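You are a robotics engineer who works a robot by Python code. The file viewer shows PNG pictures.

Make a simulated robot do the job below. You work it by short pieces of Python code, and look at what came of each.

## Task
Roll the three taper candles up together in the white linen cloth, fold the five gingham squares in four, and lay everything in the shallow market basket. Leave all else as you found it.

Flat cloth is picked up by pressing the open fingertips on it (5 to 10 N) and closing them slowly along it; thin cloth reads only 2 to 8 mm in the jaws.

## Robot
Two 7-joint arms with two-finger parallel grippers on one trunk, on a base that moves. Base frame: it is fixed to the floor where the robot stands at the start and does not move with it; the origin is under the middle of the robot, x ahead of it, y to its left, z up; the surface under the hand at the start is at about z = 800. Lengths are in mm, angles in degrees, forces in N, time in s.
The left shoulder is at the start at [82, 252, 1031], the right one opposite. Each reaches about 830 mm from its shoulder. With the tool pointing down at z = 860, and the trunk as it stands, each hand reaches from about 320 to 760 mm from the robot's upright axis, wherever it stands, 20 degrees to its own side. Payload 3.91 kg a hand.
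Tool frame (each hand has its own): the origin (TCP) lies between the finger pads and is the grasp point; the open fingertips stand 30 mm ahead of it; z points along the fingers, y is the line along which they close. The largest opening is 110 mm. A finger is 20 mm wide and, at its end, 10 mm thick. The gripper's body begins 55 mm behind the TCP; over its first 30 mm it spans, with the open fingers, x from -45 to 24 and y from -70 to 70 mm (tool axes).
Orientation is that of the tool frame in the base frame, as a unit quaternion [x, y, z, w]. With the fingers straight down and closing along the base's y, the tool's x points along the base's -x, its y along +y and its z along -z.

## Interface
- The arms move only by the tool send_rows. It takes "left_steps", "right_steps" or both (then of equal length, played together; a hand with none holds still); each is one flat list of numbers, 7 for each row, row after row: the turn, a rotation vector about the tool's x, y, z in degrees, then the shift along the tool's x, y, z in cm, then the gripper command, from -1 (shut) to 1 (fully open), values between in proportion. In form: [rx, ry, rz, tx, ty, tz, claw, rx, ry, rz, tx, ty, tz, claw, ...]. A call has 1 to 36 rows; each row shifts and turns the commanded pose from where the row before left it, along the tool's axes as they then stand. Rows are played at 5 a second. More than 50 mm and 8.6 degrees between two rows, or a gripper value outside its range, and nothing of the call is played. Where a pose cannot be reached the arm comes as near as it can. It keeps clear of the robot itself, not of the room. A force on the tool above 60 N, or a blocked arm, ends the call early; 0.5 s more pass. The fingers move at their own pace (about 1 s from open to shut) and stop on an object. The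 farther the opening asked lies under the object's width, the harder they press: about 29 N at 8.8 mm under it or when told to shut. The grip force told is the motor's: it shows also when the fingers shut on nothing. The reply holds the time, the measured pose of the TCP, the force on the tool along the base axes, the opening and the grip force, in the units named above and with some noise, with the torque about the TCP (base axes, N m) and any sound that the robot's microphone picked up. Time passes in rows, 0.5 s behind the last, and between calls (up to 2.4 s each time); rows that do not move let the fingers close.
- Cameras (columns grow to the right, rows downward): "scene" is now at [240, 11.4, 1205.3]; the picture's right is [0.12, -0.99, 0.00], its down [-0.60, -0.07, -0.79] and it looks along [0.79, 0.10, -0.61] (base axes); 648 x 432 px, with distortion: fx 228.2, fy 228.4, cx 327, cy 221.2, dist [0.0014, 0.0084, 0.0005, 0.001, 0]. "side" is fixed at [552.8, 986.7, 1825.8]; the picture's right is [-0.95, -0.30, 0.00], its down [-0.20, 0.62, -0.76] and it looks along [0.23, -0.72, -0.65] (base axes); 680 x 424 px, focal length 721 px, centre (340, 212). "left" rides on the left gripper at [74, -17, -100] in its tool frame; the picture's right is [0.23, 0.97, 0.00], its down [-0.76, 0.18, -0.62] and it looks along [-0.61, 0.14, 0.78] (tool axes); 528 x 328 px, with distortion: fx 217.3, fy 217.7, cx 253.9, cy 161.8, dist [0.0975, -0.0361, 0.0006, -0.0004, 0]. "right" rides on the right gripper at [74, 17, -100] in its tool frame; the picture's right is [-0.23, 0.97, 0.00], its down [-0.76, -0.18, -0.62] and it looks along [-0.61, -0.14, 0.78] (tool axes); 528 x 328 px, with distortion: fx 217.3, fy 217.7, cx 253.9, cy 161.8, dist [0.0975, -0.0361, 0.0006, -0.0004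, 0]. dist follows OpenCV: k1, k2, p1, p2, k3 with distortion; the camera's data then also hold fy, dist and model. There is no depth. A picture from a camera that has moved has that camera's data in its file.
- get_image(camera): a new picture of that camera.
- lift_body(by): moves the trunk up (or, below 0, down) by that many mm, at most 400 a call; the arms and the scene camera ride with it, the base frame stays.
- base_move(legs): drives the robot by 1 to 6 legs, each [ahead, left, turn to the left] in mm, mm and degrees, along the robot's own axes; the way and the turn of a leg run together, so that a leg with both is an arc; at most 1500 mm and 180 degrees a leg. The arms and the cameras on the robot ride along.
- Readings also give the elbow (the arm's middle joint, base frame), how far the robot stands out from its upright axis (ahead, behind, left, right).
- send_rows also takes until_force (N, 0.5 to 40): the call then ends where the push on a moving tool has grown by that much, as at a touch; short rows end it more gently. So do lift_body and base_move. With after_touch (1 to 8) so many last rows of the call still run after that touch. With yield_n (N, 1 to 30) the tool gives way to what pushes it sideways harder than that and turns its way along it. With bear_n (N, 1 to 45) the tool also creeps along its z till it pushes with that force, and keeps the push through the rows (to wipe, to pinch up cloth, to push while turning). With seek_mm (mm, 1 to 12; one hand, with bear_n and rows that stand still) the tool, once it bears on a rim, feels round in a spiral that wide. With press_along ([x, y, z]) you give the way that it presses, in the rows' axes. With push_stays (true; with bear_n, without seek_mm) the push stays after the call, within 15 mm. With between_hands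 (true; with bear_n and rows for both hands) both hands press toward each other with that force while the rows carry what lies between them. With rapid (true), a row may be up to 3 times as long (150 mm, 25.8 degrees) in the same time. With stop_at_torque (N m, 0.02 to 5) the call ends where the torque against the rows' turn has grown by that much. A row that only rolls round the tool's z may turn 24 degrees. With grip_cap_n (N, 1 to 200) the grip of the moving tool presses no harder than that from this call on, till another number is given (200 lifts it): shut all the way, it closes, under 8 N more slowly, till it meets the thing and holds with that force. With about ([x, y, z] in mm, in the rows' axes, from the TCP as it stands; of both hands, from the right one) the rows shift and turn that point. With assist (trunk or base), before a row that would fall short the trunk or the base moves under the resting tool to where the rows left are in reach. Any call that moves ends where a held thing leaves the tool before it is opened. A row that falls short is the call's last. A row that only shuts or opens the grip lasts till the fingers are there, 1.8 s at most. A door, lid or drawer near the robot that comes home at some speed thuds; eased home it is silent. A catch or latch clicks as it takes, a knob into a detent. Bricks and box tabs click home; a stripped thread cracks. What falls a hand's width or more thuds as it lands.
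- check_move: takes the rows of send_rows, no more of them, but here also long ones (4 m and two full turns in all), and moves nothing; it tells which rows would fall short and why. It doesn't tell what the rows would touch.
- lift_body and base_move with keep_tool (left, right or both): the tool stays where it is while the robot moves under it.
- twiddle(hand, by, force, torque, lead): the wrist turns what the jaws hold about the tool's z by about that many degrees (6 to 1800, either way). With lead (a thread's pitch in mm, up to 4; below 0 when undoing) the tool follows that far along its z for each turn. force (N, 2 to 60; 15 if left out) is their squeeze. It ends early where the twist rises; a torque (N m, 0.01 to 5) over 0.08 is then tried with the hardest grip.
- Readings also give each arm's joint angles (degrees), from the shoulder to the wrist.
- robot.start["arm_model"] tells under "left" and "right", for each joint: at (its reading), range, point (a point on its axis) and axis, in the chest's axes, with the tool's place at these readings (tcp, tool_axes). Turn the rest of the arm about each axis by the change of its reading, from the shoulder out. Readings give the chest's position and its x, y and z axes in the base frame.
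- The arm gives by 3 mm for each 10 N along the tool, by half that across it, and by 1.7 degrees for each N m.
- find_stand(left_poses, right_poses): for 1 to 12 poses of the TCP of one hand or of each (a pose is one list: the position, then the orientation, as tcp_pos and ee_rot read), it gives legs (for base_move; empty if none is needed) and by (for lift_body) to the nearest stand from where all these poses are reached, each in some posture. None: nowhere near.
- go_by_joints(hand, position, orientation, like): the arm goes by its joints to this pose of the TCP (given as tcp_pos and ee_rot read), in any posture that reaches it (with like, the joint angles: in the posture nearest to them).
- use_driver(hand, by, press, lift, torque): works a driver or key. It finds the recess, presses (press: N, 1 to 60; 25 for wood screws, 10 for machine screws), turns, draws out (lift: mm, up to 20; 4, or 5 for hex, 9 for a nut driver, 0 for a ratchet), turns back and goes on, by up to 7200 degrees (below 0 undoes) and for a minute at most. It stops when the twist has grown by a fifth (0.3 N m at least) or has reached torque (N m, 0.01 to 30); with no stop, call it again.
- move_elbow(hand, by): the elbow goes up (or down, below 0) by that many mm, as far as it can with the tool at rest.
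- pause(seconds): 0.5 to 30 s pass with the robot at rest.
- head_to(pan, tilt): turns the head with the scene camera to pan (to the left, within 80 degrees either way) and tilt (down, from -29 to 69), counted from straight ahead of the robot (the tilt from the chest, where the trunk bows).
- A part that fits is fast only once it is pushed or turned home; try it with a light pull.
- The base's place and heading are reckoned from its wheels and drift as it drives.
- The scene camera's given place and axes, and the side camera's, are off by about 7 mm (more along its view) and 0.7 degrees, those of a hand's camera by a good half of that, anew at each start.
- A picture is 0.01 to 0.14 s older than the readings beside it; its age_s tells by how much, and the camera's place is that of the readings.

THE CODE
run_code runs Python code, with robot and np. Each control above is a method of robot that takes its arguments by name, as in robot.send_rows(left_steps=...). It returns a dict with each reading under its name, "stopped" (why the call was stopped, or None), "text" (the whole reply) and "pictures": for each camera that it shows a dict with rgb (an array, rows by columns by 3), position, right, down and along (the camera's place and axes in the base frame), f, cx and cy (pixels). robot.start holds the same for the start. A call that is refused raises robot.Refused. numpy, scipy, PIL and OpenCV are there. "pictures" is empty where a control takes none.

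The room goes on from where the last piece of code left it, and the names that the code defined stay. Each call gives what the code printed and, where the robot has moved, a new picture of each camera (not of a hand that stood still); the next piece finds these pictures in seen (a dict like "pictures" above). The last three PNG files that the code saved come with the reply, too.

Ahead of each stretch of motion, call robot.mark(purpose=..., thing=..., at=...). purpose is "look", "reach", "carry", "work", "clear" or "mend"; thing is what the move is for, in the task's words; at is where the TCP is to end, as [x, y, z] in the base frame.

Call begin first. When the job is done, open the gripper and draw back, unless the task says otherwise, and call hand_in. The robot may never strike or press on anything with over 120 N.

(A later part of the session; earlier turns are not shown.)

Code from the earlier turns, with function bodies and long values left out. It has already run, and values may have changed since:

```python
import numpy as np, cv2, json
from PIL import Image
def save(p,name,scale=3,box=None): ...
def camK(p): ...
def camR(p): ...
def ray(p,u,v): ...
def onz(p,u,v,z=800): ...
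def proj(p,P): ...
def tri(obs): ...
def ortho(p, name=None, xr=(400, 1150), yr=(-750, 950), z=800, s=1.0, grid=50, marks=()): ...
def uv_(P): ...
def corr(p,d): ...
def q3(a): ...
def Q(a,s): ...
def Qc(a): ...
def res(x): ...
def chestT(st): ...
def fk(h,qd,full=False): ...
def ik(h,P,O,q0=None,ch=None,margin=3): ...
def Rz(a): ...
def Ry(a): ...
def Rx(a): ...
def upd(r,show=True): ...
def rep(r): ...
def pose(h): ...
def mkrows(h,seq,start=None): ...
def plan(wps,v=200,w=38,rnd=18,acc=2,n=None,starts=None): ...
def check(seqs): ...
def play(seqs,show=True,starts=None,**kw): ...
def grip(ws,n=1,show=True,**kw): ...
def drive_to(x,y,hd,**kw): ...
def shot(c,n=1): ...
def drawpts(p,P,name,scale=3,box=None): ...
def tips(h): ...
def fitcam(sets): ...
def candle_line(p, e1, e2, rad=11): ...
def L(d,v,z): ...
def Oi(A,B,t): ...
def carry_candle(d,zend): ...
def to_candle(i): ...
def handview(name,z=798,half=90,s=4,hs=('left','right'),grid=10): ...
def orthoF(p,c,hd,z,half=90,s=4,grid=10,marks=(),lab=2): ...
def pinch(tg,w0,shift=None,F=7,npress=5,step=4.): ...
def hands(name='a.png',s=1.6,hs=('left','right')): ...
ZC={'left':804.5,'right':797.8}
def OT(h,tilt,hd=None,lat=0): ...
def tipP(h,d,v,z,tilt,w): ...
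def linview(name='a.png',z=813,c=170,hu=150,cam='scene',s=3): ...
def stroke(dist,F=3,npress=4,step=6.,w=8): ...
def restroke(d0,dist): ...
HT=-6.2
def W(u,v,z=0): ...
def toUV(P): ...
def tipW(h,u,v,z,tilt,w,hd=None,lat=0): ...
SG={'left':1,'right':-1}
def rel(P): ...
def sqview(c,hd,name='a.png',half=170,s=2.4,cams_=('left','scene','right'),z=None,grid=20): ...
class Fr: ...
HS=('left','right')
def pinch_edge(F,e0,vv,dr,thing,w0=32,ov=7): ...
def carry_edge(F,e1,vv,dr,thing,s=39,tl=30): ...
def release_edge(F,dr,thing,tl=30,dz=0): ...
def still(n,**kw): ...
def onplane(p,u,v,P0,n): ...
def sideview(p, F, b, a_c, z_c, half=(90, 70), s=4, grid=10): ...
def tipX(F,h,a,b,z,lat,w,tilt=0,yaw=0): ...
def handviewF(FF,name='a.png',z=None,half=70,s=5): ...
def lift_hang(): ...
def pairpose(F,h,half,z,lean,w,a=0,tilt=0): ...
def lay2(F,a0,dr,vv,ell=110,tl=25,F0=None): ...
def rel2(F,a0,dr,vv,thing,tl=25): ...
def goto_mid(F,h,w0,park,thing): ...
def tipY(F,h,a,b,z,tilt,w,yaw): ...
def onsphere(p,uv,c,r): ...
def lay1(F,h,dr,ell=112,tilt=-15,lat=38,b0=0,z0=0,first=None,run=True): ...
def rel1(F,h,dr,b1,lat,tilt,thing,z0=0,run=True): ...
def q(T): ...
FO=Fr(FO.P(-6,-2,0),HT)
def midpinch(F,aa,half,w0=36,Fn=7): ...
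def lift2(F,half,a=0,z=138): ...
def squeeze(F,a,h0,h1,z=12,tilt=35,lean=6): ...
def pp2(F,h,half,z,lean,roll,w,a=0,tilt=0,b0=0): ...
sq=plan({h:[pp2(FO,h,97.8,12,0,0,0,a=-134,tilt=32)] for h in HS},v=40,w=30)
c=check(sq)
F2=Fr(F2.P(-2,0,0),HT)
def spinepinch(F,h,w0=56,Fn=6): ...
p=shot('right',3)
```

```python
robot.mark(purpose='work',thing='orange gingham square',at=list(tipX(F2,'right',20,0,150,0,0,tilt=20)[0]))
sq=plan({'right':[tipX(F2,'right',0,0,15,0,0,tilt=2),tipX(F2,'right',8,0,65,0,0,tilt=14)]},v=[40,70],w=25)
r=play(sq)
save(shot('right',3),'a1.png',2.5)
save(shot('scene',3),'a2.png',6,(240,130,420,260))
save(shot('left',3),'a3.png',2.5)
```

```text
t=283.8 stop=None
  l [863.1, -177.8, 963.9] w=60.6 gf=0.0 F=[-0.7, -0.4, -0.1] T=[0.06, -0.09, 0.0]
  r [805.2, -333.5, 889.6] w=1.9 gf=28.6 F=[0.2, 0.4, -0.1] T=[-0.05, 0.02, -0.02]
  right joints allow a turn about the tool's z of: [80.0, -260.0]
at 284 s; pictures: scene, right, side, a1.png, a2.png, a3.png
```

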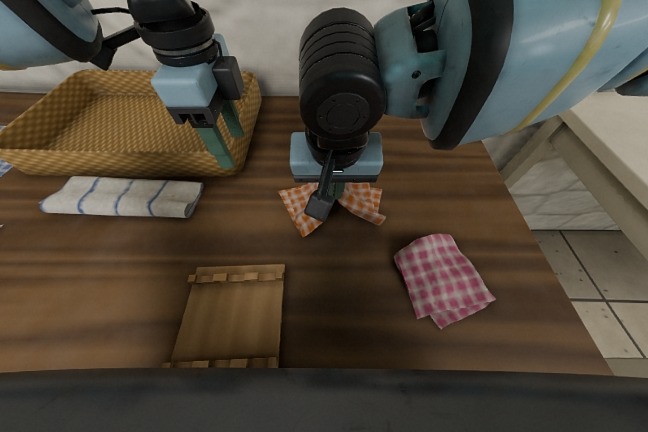

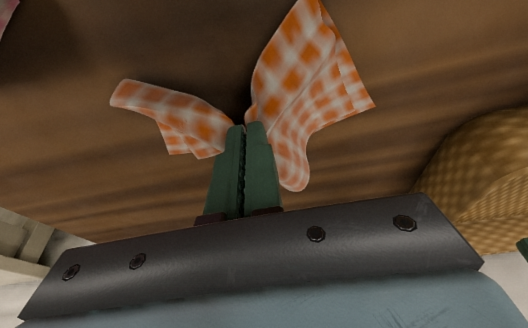

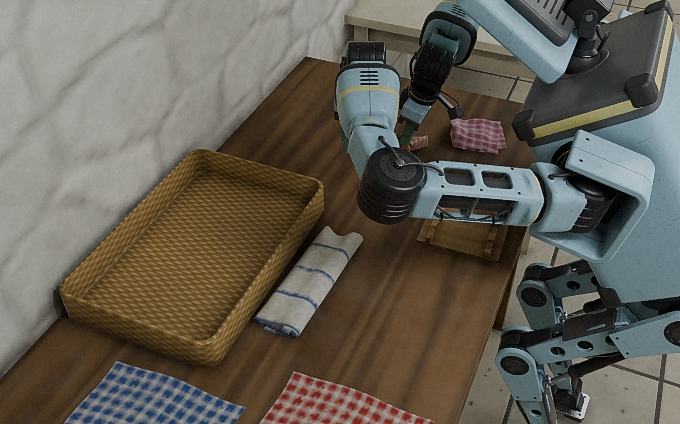

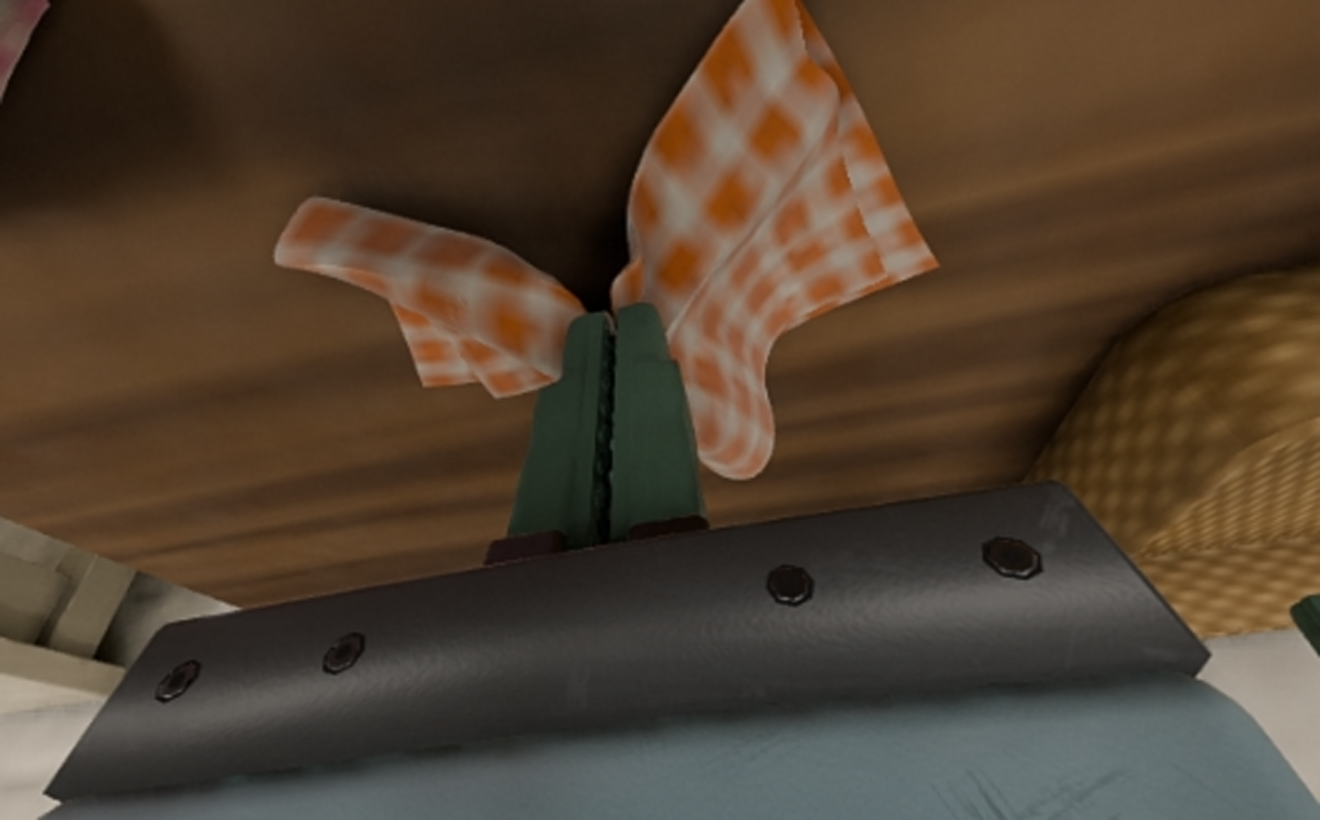

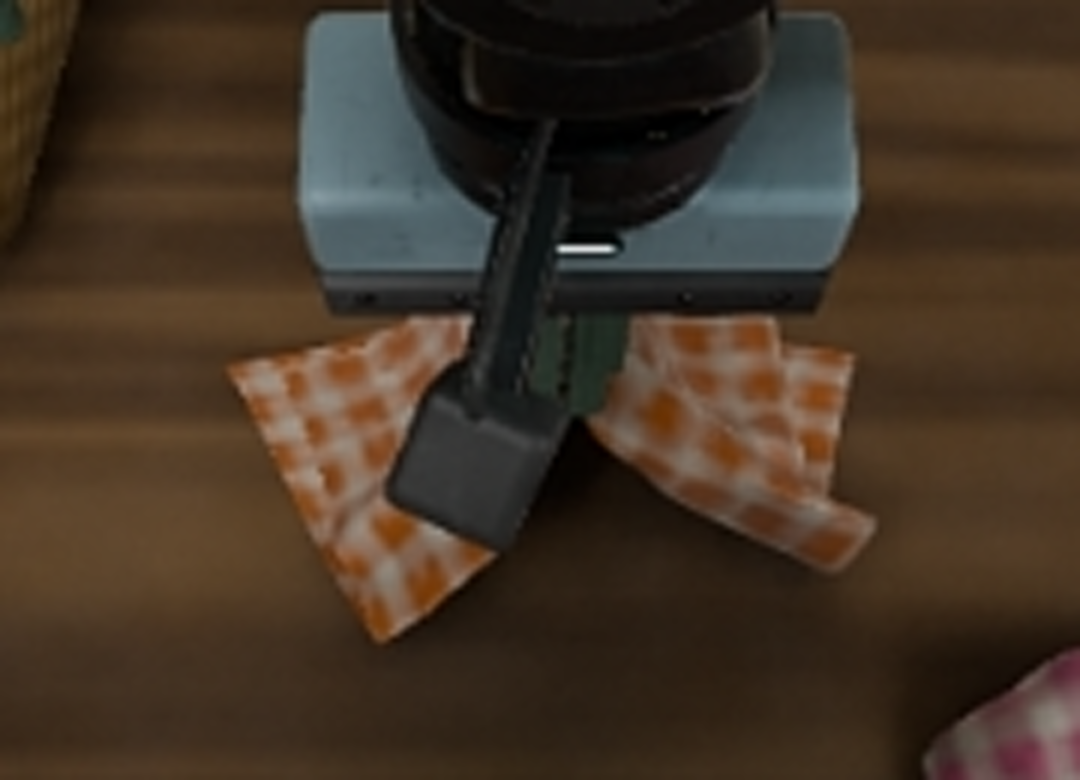

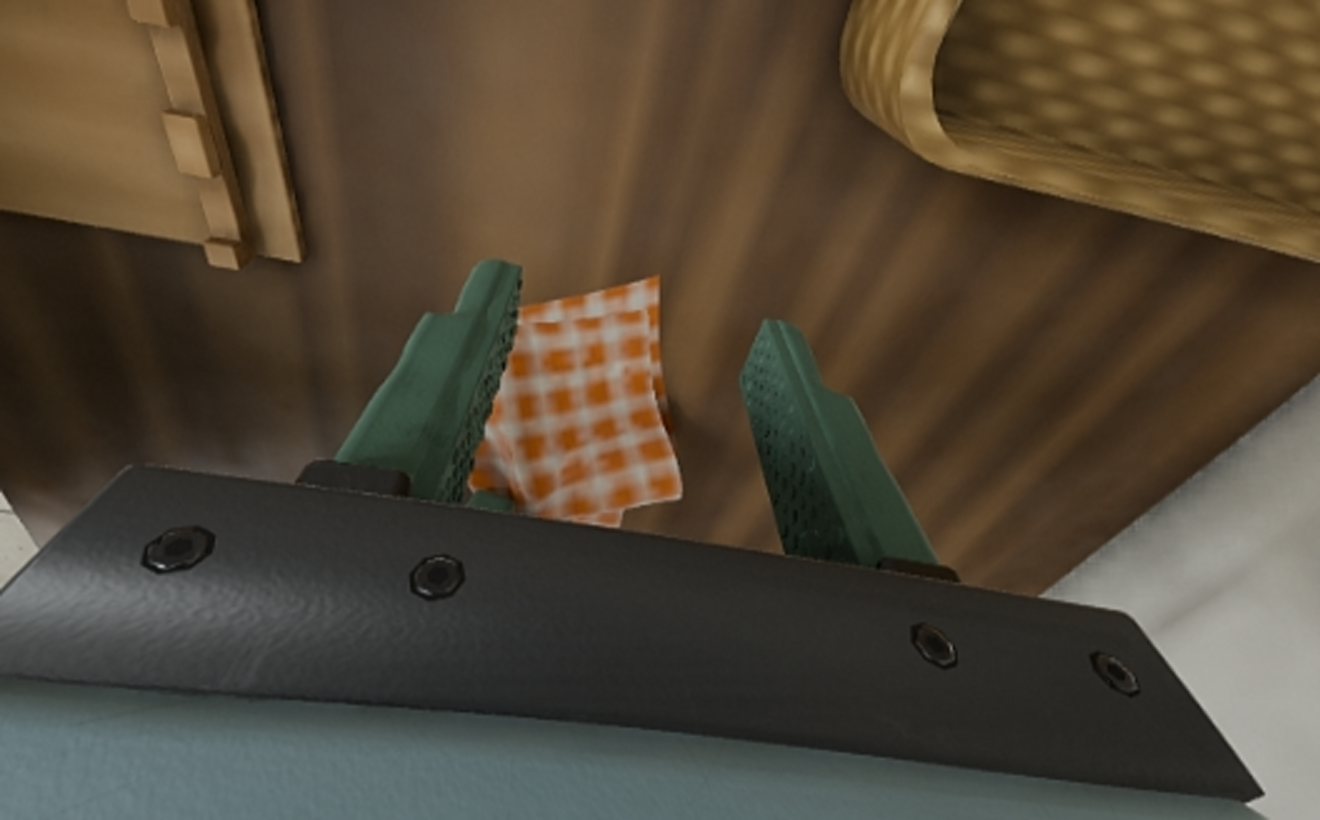

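```python
robot.mark(purpose='mend',thing='orange gingham square',at=list(tipX(F2,'right',-22,0,10,0,0,tilt=10)[0]))
sq=plan({'right':[tipX(F2,'right',-6,0,34,0,0,tilt=14),tipX(F2,'right',-22,0,10,0,0,tilt=10)]},v=[70,50],w=25)
sq['right']+=[tipX(F2,'right',a,0,z,0,w,tilt=10) for a,z,w in [(-22,10,14),(-22,13,28),(-24,22,34),(-28,40,36),(-32,60,36),(-34,75,36)]]
r=play(sq)
save(shot('right',3),'a1.png',2.5)
Image.fromarray(np.hstack([orthoF(shot('right',3),F2.P(30,0,0),F2.hd,800,140,3,10),orthoF(shot('scene',3),F2.P(30,0,0),F2.hd,805,140,3,10)])).save('a2.png')
save(shot('left',3),'a3.png',2.5)
```

```text
t=287.2 stop=None
  l [863.3, -177.9, 964.2] w=60.6 gf=0.0 F=[-0.6, -0.4, -0.1] T=[0.06, -0.07, 0.0]
  r [765.4, -328.9, 902.7] w=36.5 gf=0.1 F=[0.0, 0.2, 0.2] T=[-0.02, 0.0, -0.01]
  right joints allow a turn about the tool's z of: [80.0, -260.0]
at 287 s; pictures: scene, right, side, a1.png, a2.png, a3.png
```

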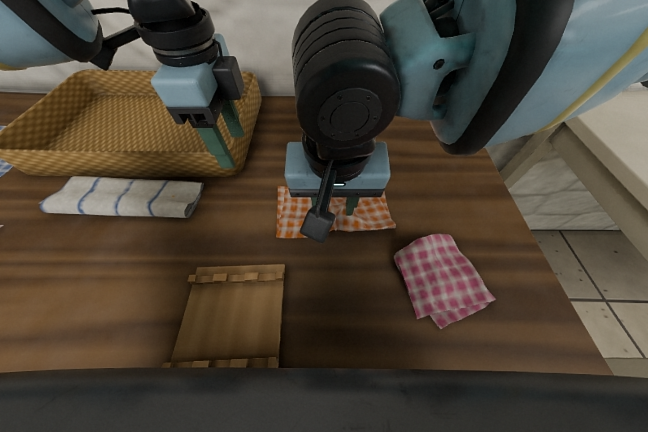

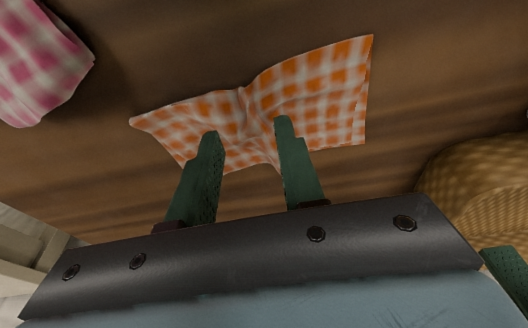

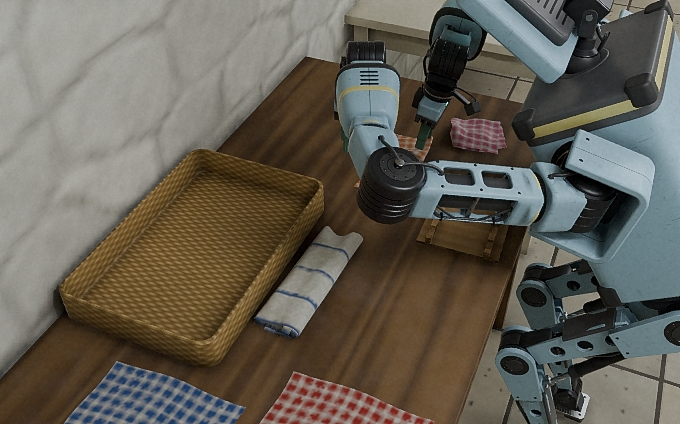

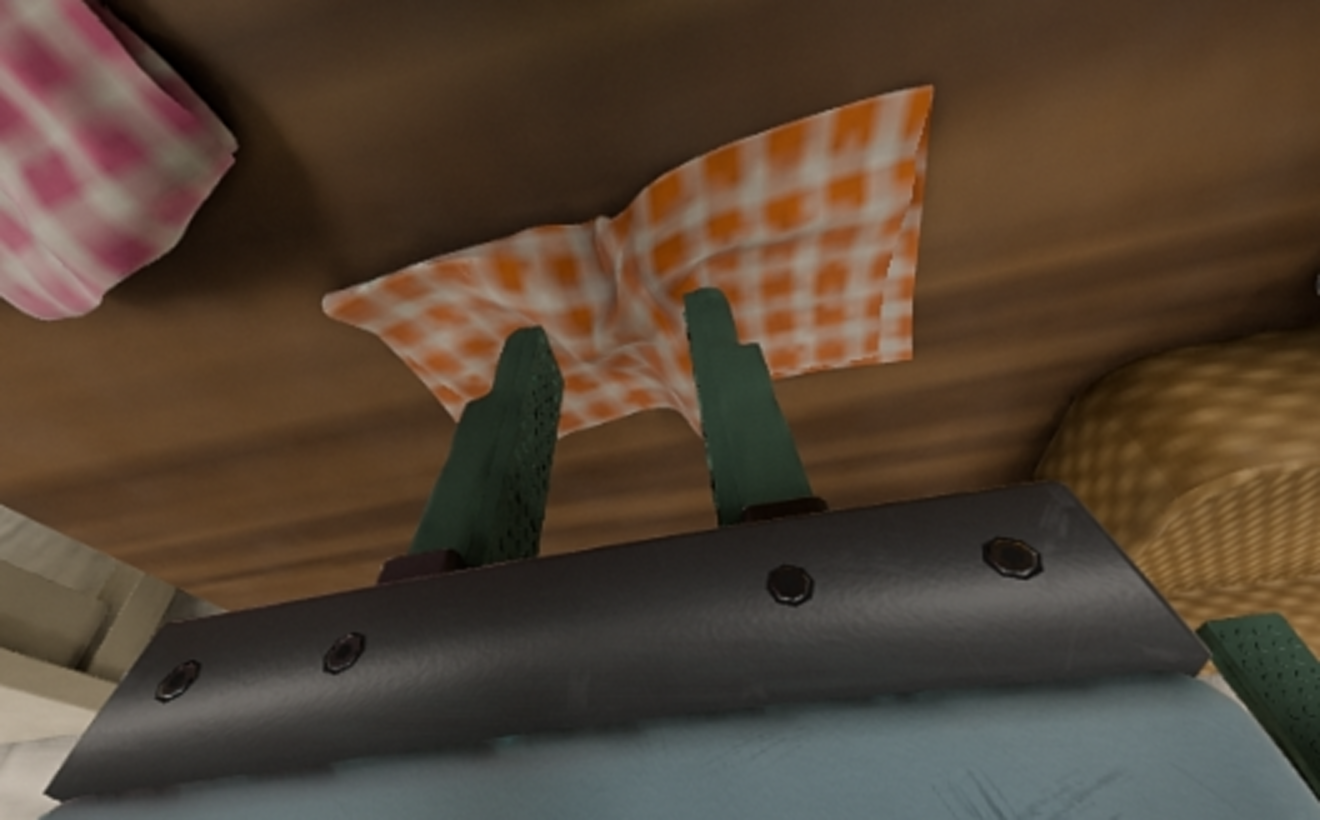

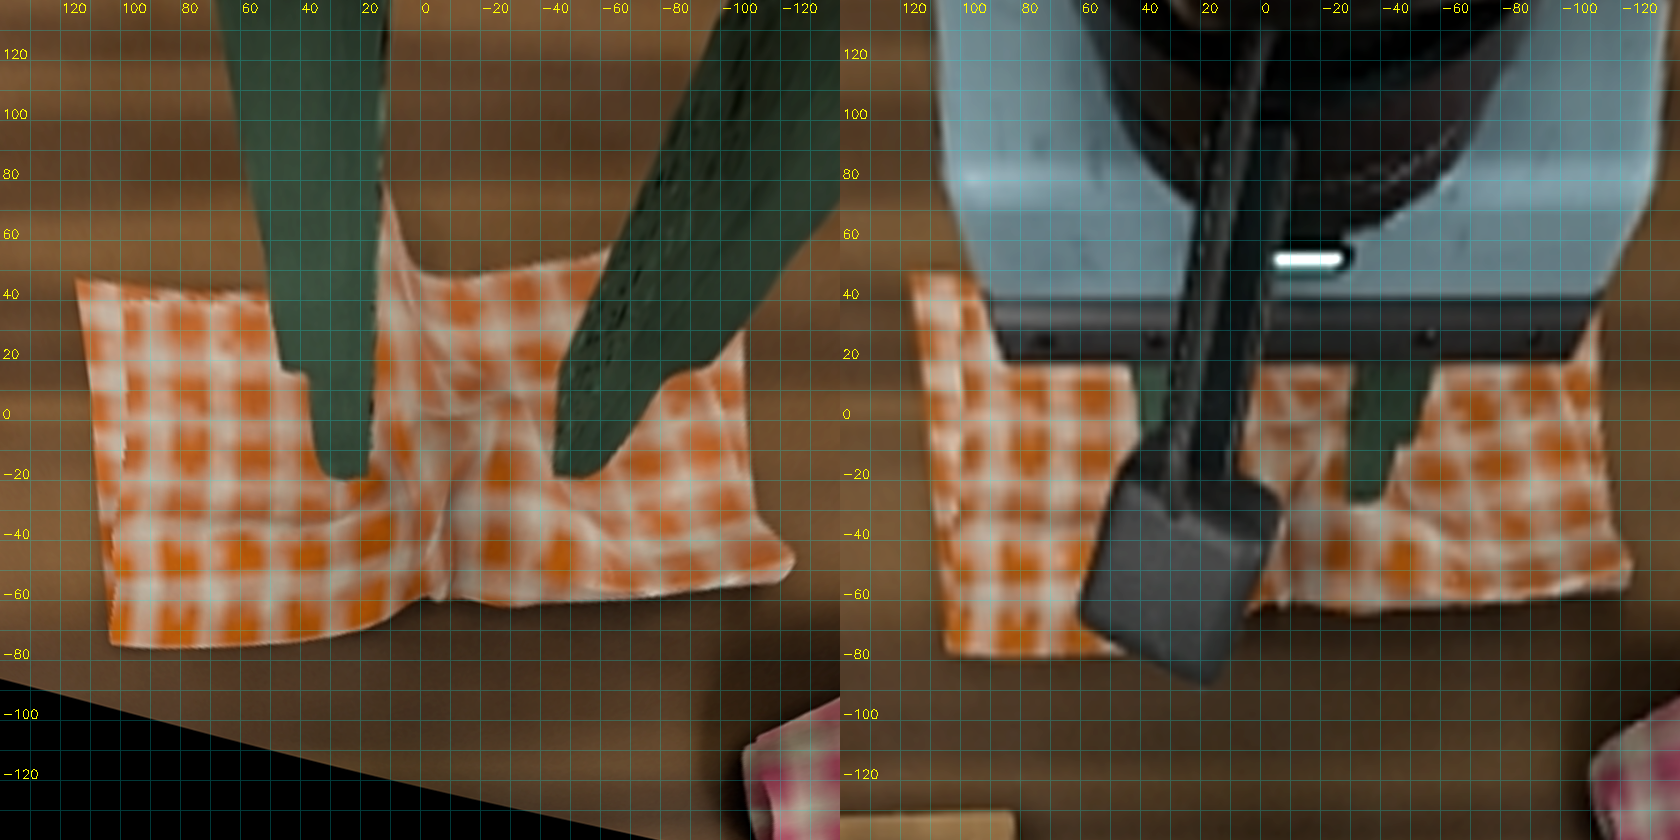

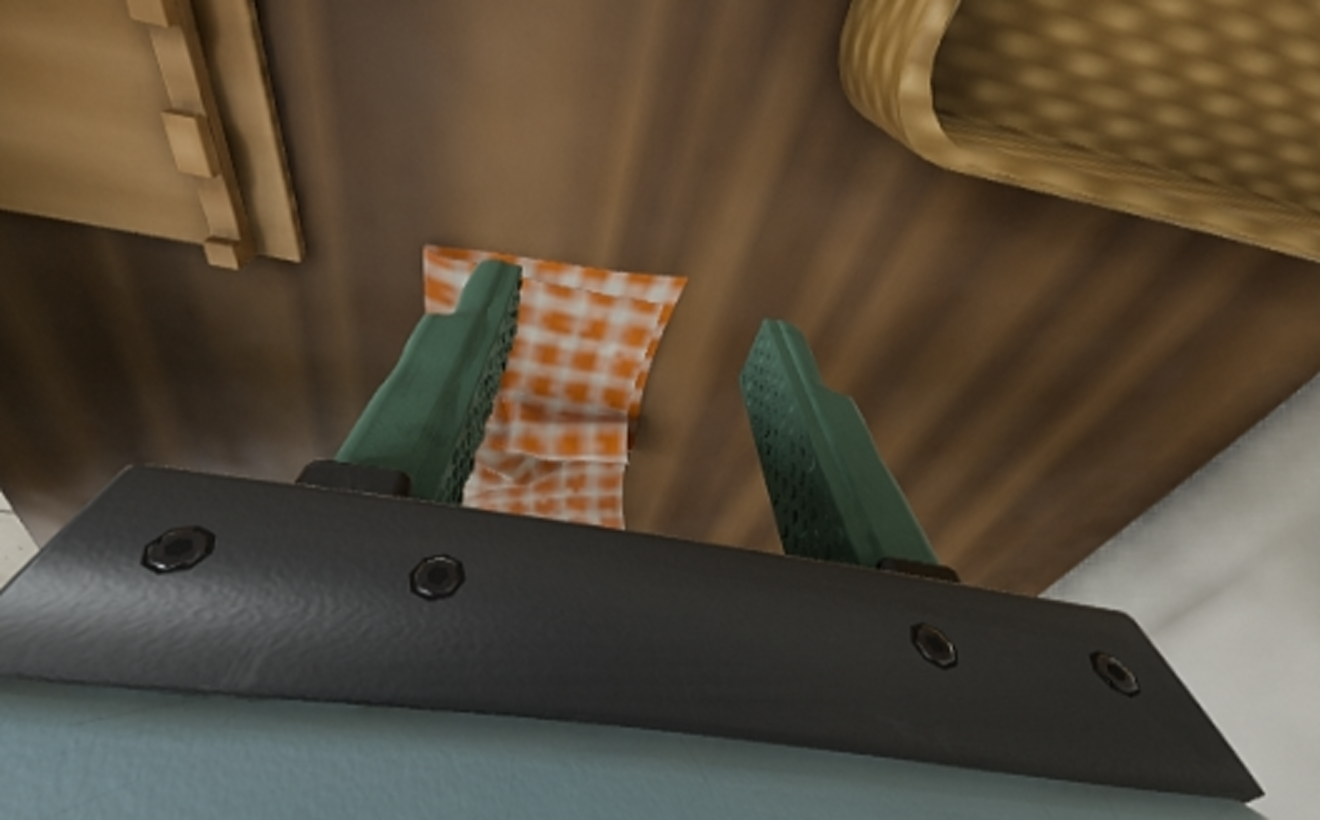

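```python
F3=Fr(F2.P(30,-5,0),HT)
robot.mark(purpose='mend',thing='orange gingham square',at=list(F3.tip('right',-56,-68,3,0,26)[0]))
Pl,Ol=pose('left'); Pr,Or_=pose('right')
TL=F3.tip('left',-66,68,30,0,26); TR=F3.tip('right',-58,-68,34,0,28)
wp={'left':[(Pl+(TL[0]-Pl)*[.4,.2,.3],Ol,45),(Pl+(TL[0]-Pl)*[.9,.8,.75],Ol,28),TL],
    'right':[tipX(F3,'right',-62,-45,68,0,32,yaw=42,tilt=4),tipX(F3,'right',-59,-68,48,0,28,yaw=84),TR]}
sq=plan(wp,v=[200,200,80],w=41); c=check(sq); print(len(sq['left']),c)
if 'every row' in c:
    play(sq)
    hands('a1.png',1.8)
    sqview(F3.c,HT,'a2.png',half=140,s=2.35,cams_=('left','scene','right'),grid=10)
```

```text
14 every row is in reach
t=290.6 stop=None
  l [775.1, -267.1, 865.1] w=25.8 gf=0.1 F=[-0.3, -0.3, 0.0] T=[0.05, -0.04, 0.0]
  r [768.9, -402.9, 861.0] w=27.5 gf=0.1 F=[0.3, 0.4, -0.1] T=[-0.05, 0.03, 0.0]
  left joints allow a turn about the tool's z of: [170.0, -170.0]
  right joints allow a turn about the tool's z of: [180.0, -160.0]
at 291 s; pictures: scene, right, left, side, a1.png, a2.png
```

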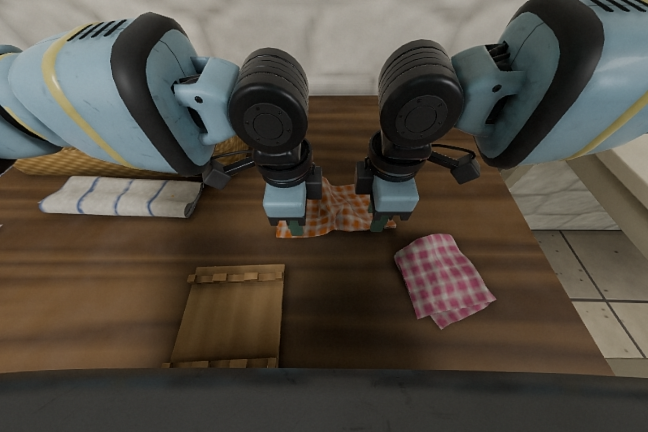

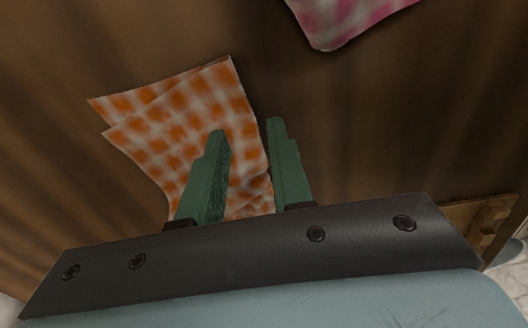

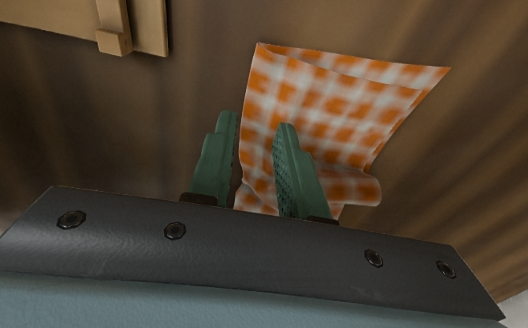

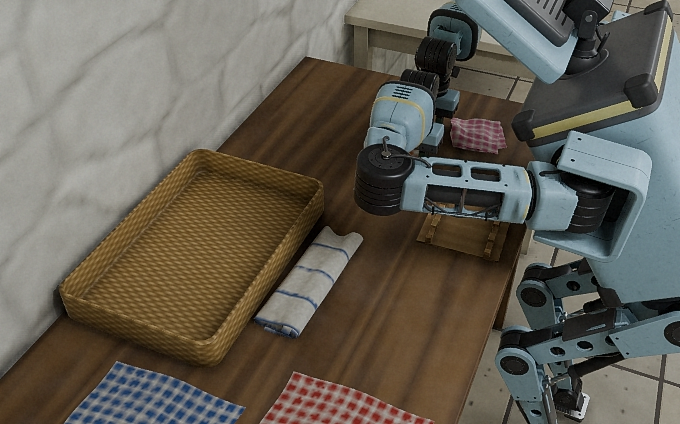

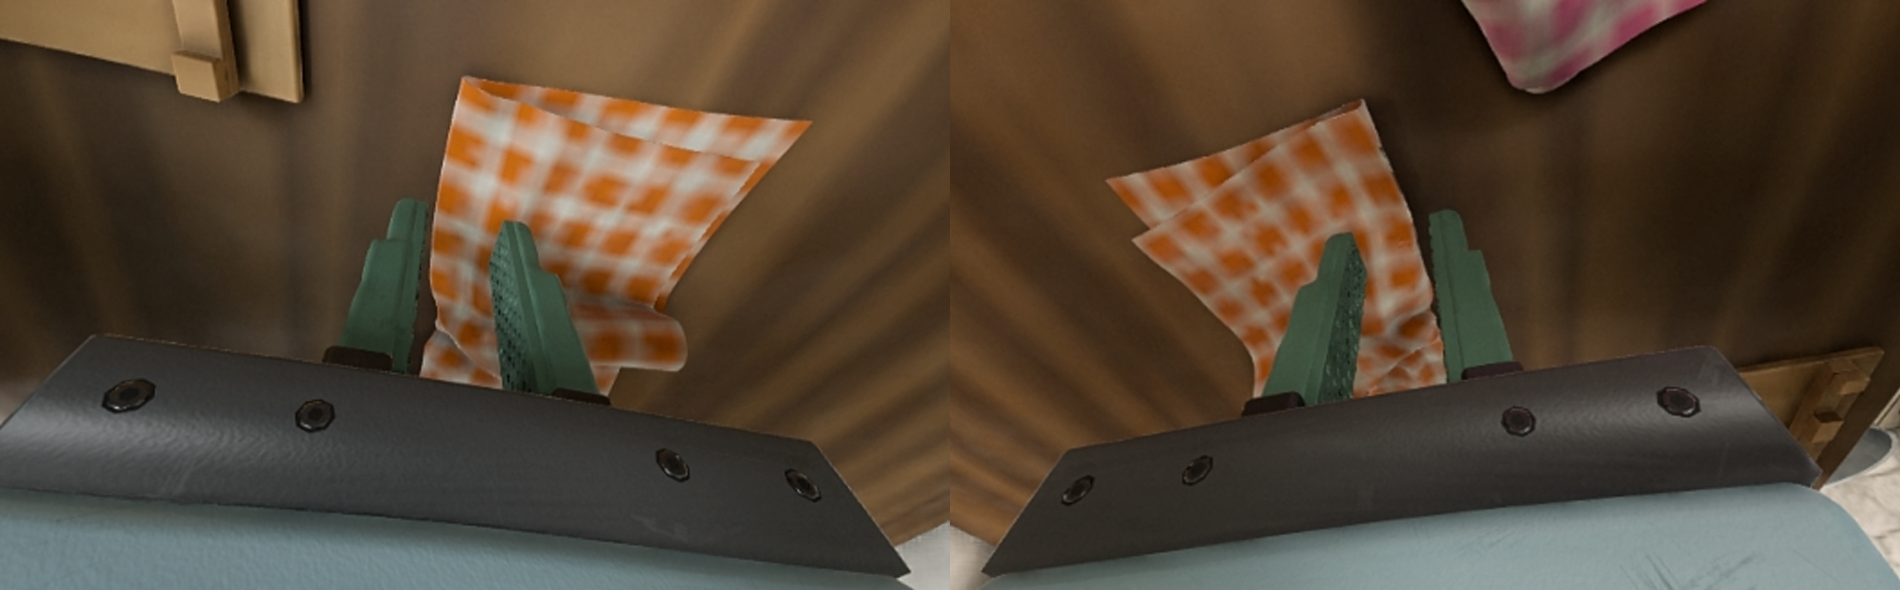

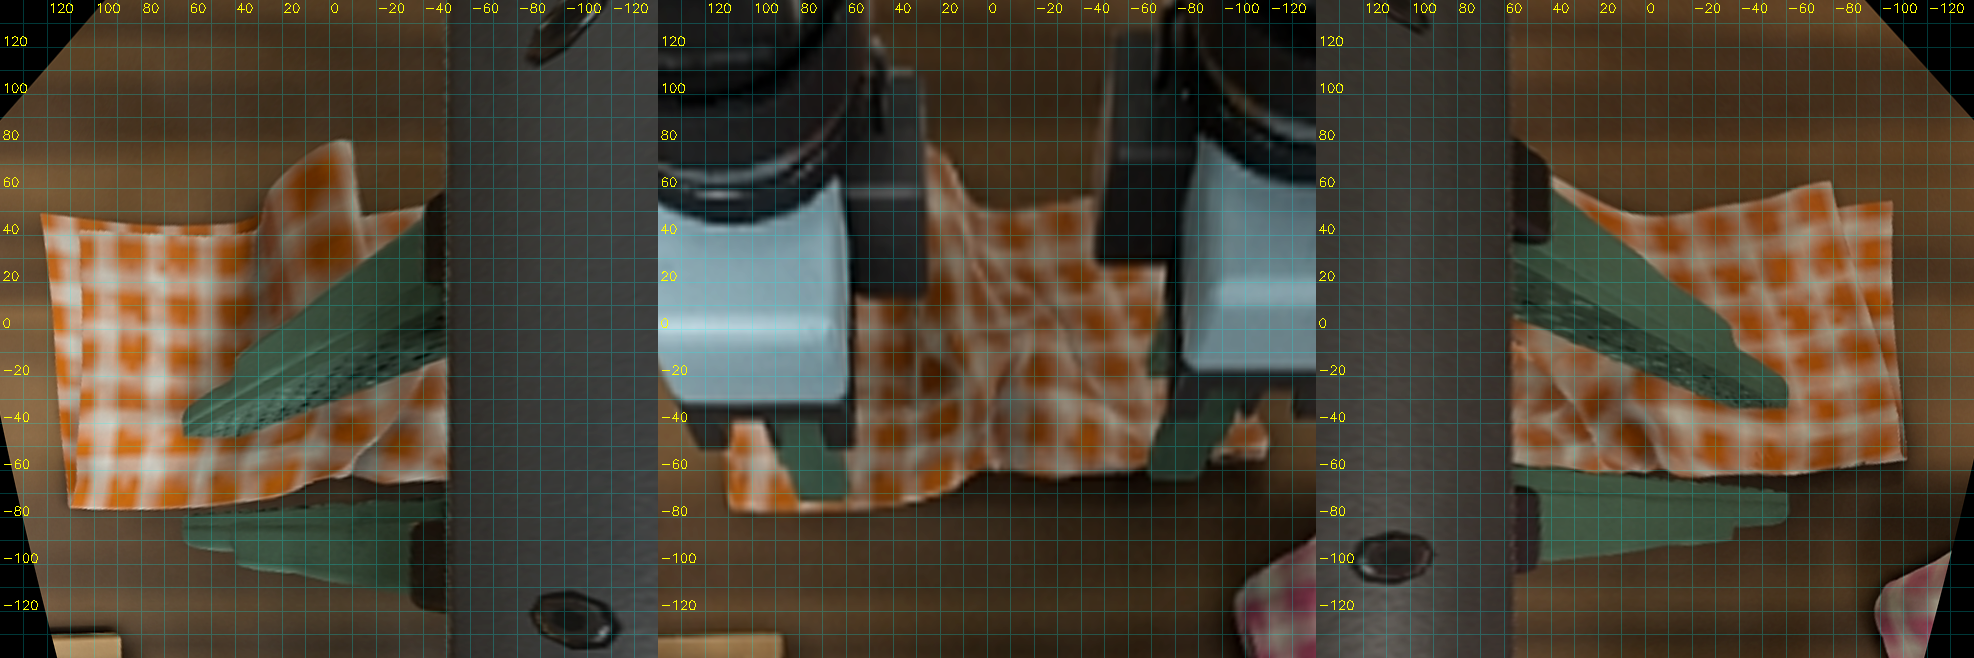

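```python
def bulbpinch(F,aa,bb,dr,w0=26,sh=9,Fn=7,zs=(18,9,4,3),yaw=None):
    """aa: centre of the jaws; dr: +1 if the cloth lies beyond (toward +a)"""
    yaw=yaw or {h:0 for h in aa}
    play({h:[tipY(F,h,aa[h],bb[h],z,0,w0,yaw[h]) for z in zs] for h in aa},show=False)
    return pinch({h:tipY(F,h,aa[h],bb[h],zs[-1],0,w0,yaw[h])[:2] for h in aa},w0,shift={h:Rz(yaw[h])@F.eu*sh*dr for h in aa},F=Fn,npress=5)
r=bulbpinch(F3,{'left':-66.5,'right':-52},{'left':68,'right':-69},1)
hands('a1.png',1.8)
```

```text
t=294.5 stop=None
  l [783.5, -268.1, 835.1] w=2.9 gf=2.4 F=[-2.5, 0.2, 8.3] T=[0.09, -0.03, 0.0]
  r [783.1, -405.0, 828.2] w=7.5 gf=7.9 F=[-1.7, 0.0, 6.8] T=[-0.04, 0.06, -0.01]
  left_mean force: [-2.37, 0.01, 7.5]
  right_mean force: [-1.82, 0.56, 7.07]
  left joints allow a turn about the tool's z of: [160.0, -170.0]
  right joints allow a turn about the tool's z of: [180.0, -160.0]
at 295 s; pictures: scene, right, left, side, a1.png
```

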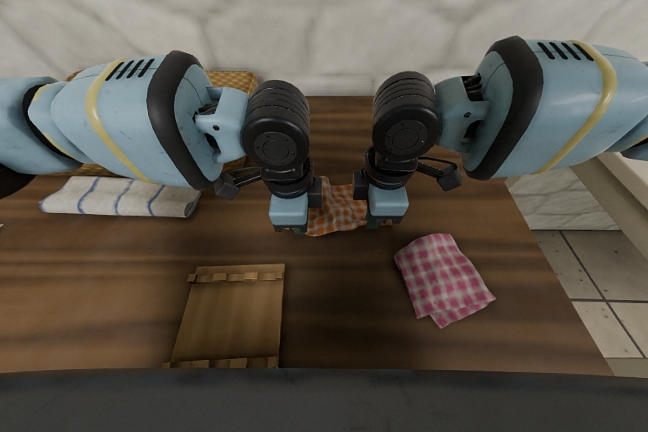

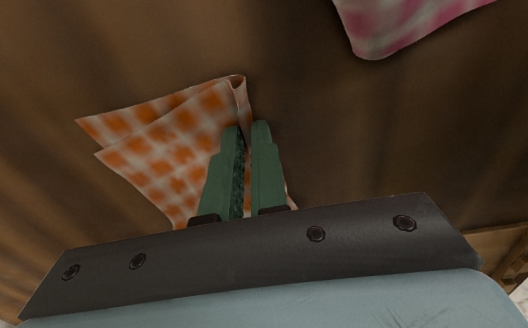

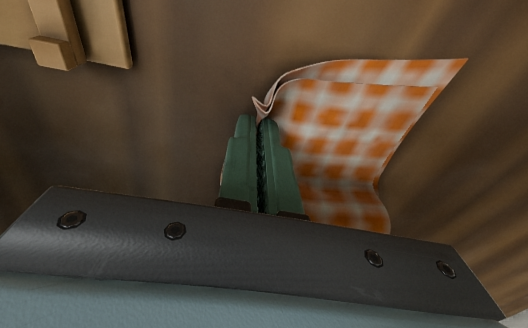

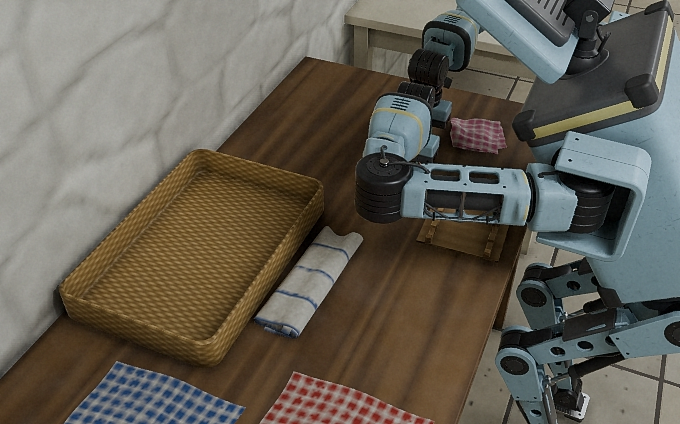

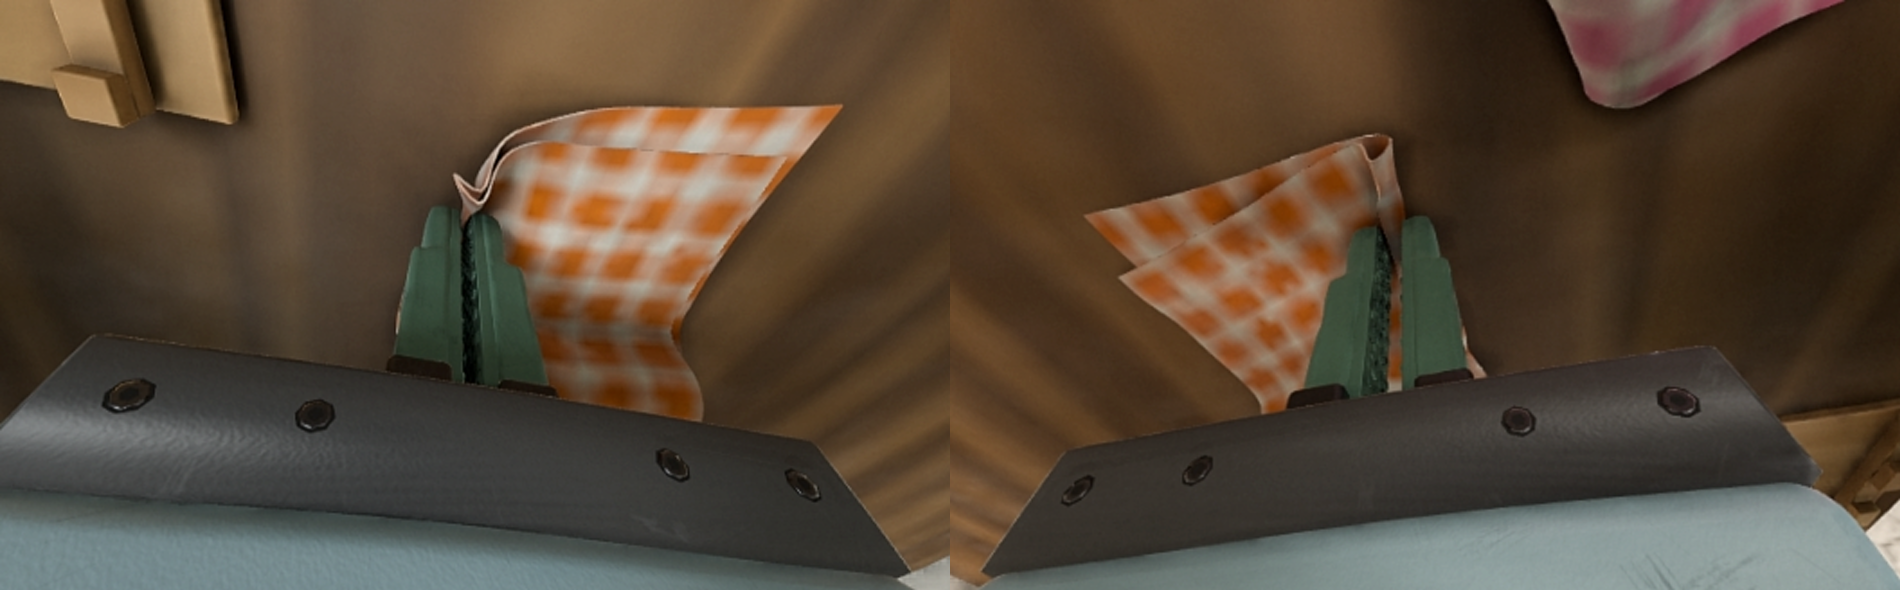

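```python
FH=Fr(FO.P(0,-5,0),HT)
a_=F3.loc(FH.c)[0]; print(a_)
sq=plan({h:[F3.tip(h,{'left':-55,'right':-44}[h],71*SG[h],22,0,0),F3.tip(h,-5,76*SG[h],90,0,0),F3.tip(h,60,79*SG[h],150,0,0)] for h in HS},v=[50,100,100]); print(check(sq))
r=play(sq)
r=still(3)
hands('a1.png',1.8)
save(shot('scene',3),'a2.png',5,(230,60,430,220))
```

```text
103.99999999999999
every row is in reach
t=295.8 stop=stopped in row 5 (right hand): the held thing left the tool; the commanded pose is now the measured one
  l [799.9, -265.0, 868.9] w=2.9 gf=2.8 F=[-0.1, -0.5, 0.0] T=[0.06, -0.01, 0.0]
  r [792.3, -410.2, 862.0] w=0.0 gf=22.5 F=[0.1, 0.4, 0.0] T=[-0.05, 0.01, 0.0]
  left joints allow a turn about the tool's z of: [160.0, -180.0]
  right joints allow a turn about the tool's z of: [180.0, -160.0]
  stopped in row 5 (right hand): the held thing left the tool; the commanded pose is now the measured one
t=296.5 stop=None
  l [799.9, -264.9, 869.0] w=2.9 gf=2.5 F=[-0.3, -0.5, -0.2] T=[0.07, -0.04, 0.0]
  r [792.3, -410.2, 862.2] w=0.0 gf=22.9 F=[0.2, 0.3, 0.2] T=[-0.04, 0.02, 0.0]
  left_mean force: [-0.41, -0.39, -0.21]
  right_mean force: [0.13, 0.38, 0.11]
  left joints allow a turn about the tool's z of: [160.0, -180.0]
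  right joints allow a turn about the tool's z of: [180.0, -160.0]
at 297 s; pictures: scene, right, left, side, a1.png, a2.png
```

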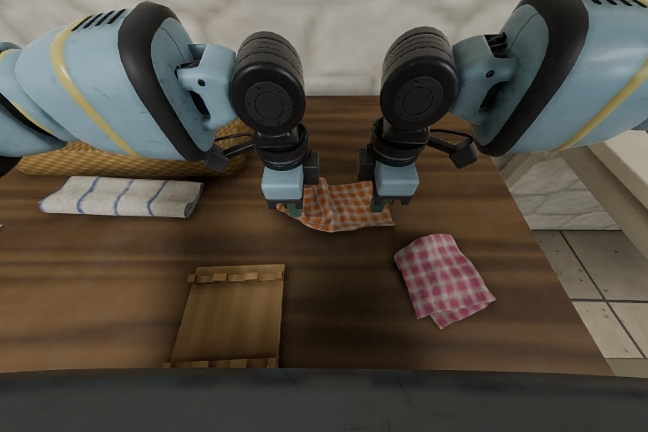

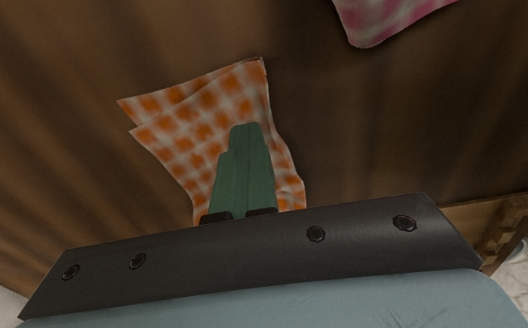

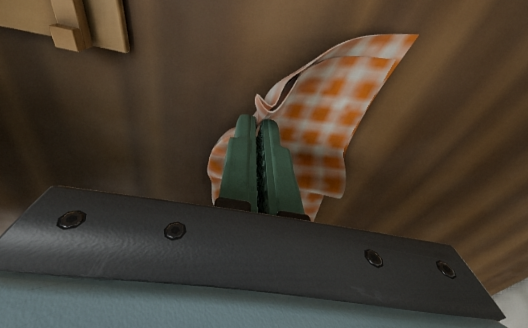

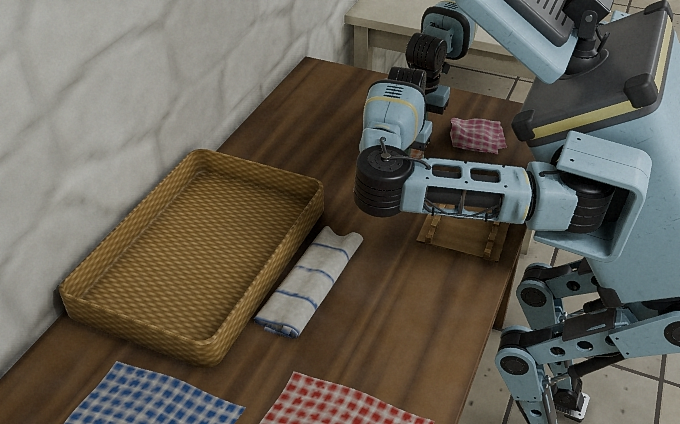

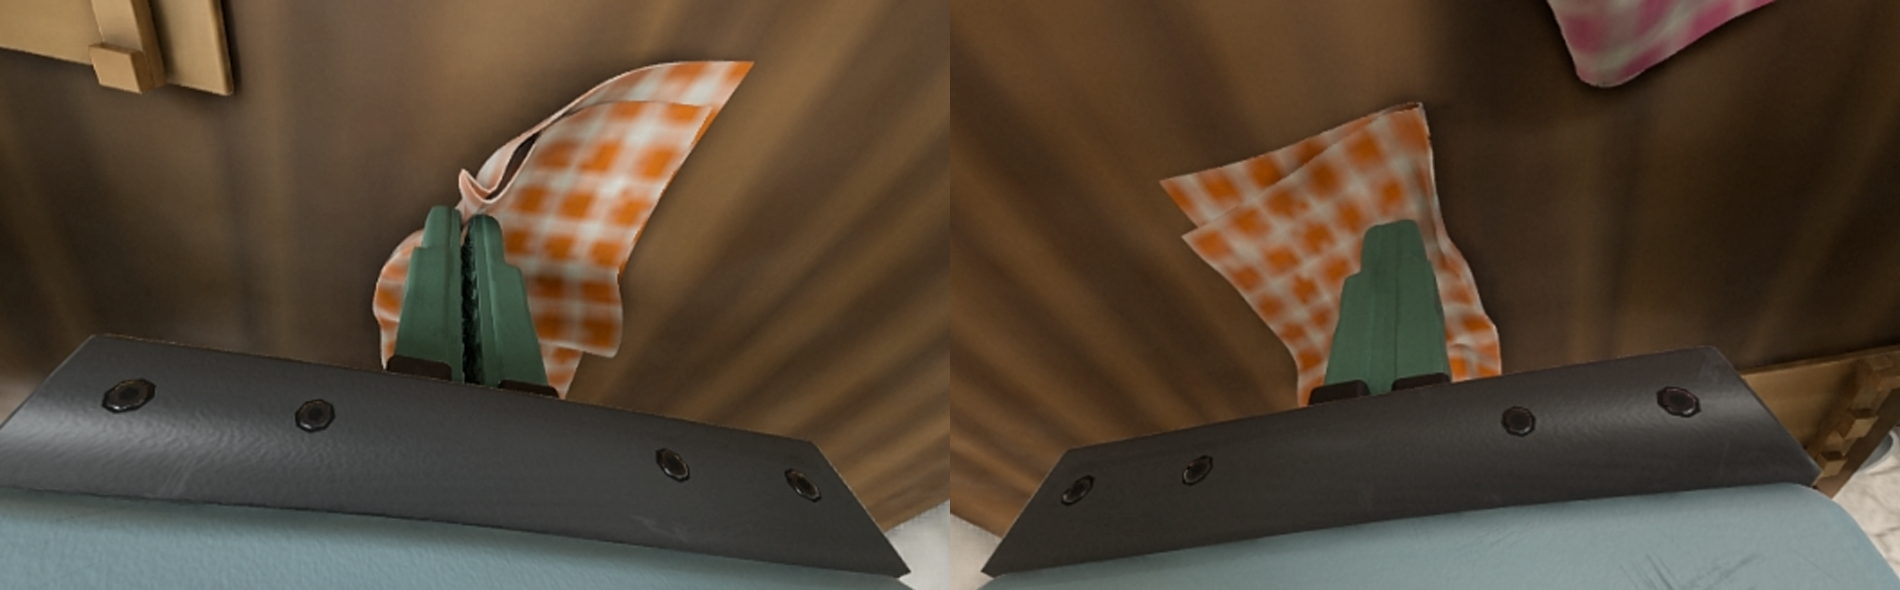

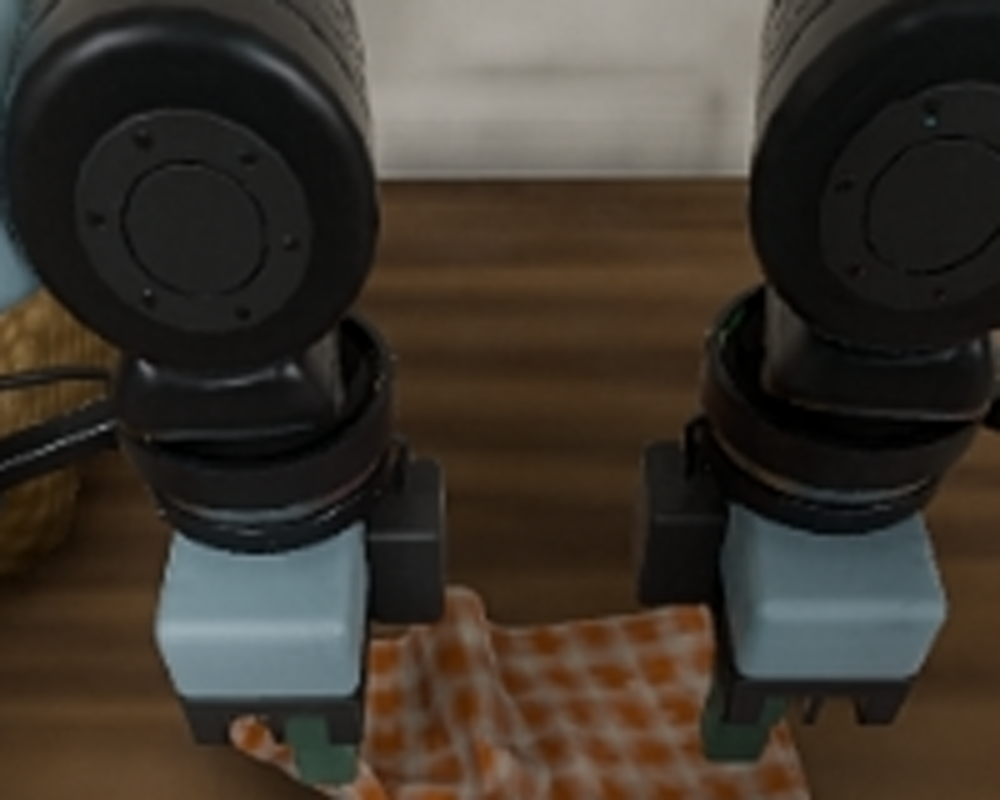

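```python
ps=sqview(F3.c,HT,'a2.png',half=140,s=2.35,cams_=('left','scene','right'),grid=10)
print([np.round(F3.loc(pose(h)[0]),1) for h in HS],[pose(h)[0][2]-30-ZC[h] for h in HS])
save(ps['right'],'a1.png',6,(170,40,340,220))
```

```text
[array([-42.2,  72.5, 869. ]), array([-34. , -72.7, 862.2])] [np.float64(34.39999999999998), np.float64(34.30000000000007)]
at 297 s; pictures: a2.png, a1.png
```

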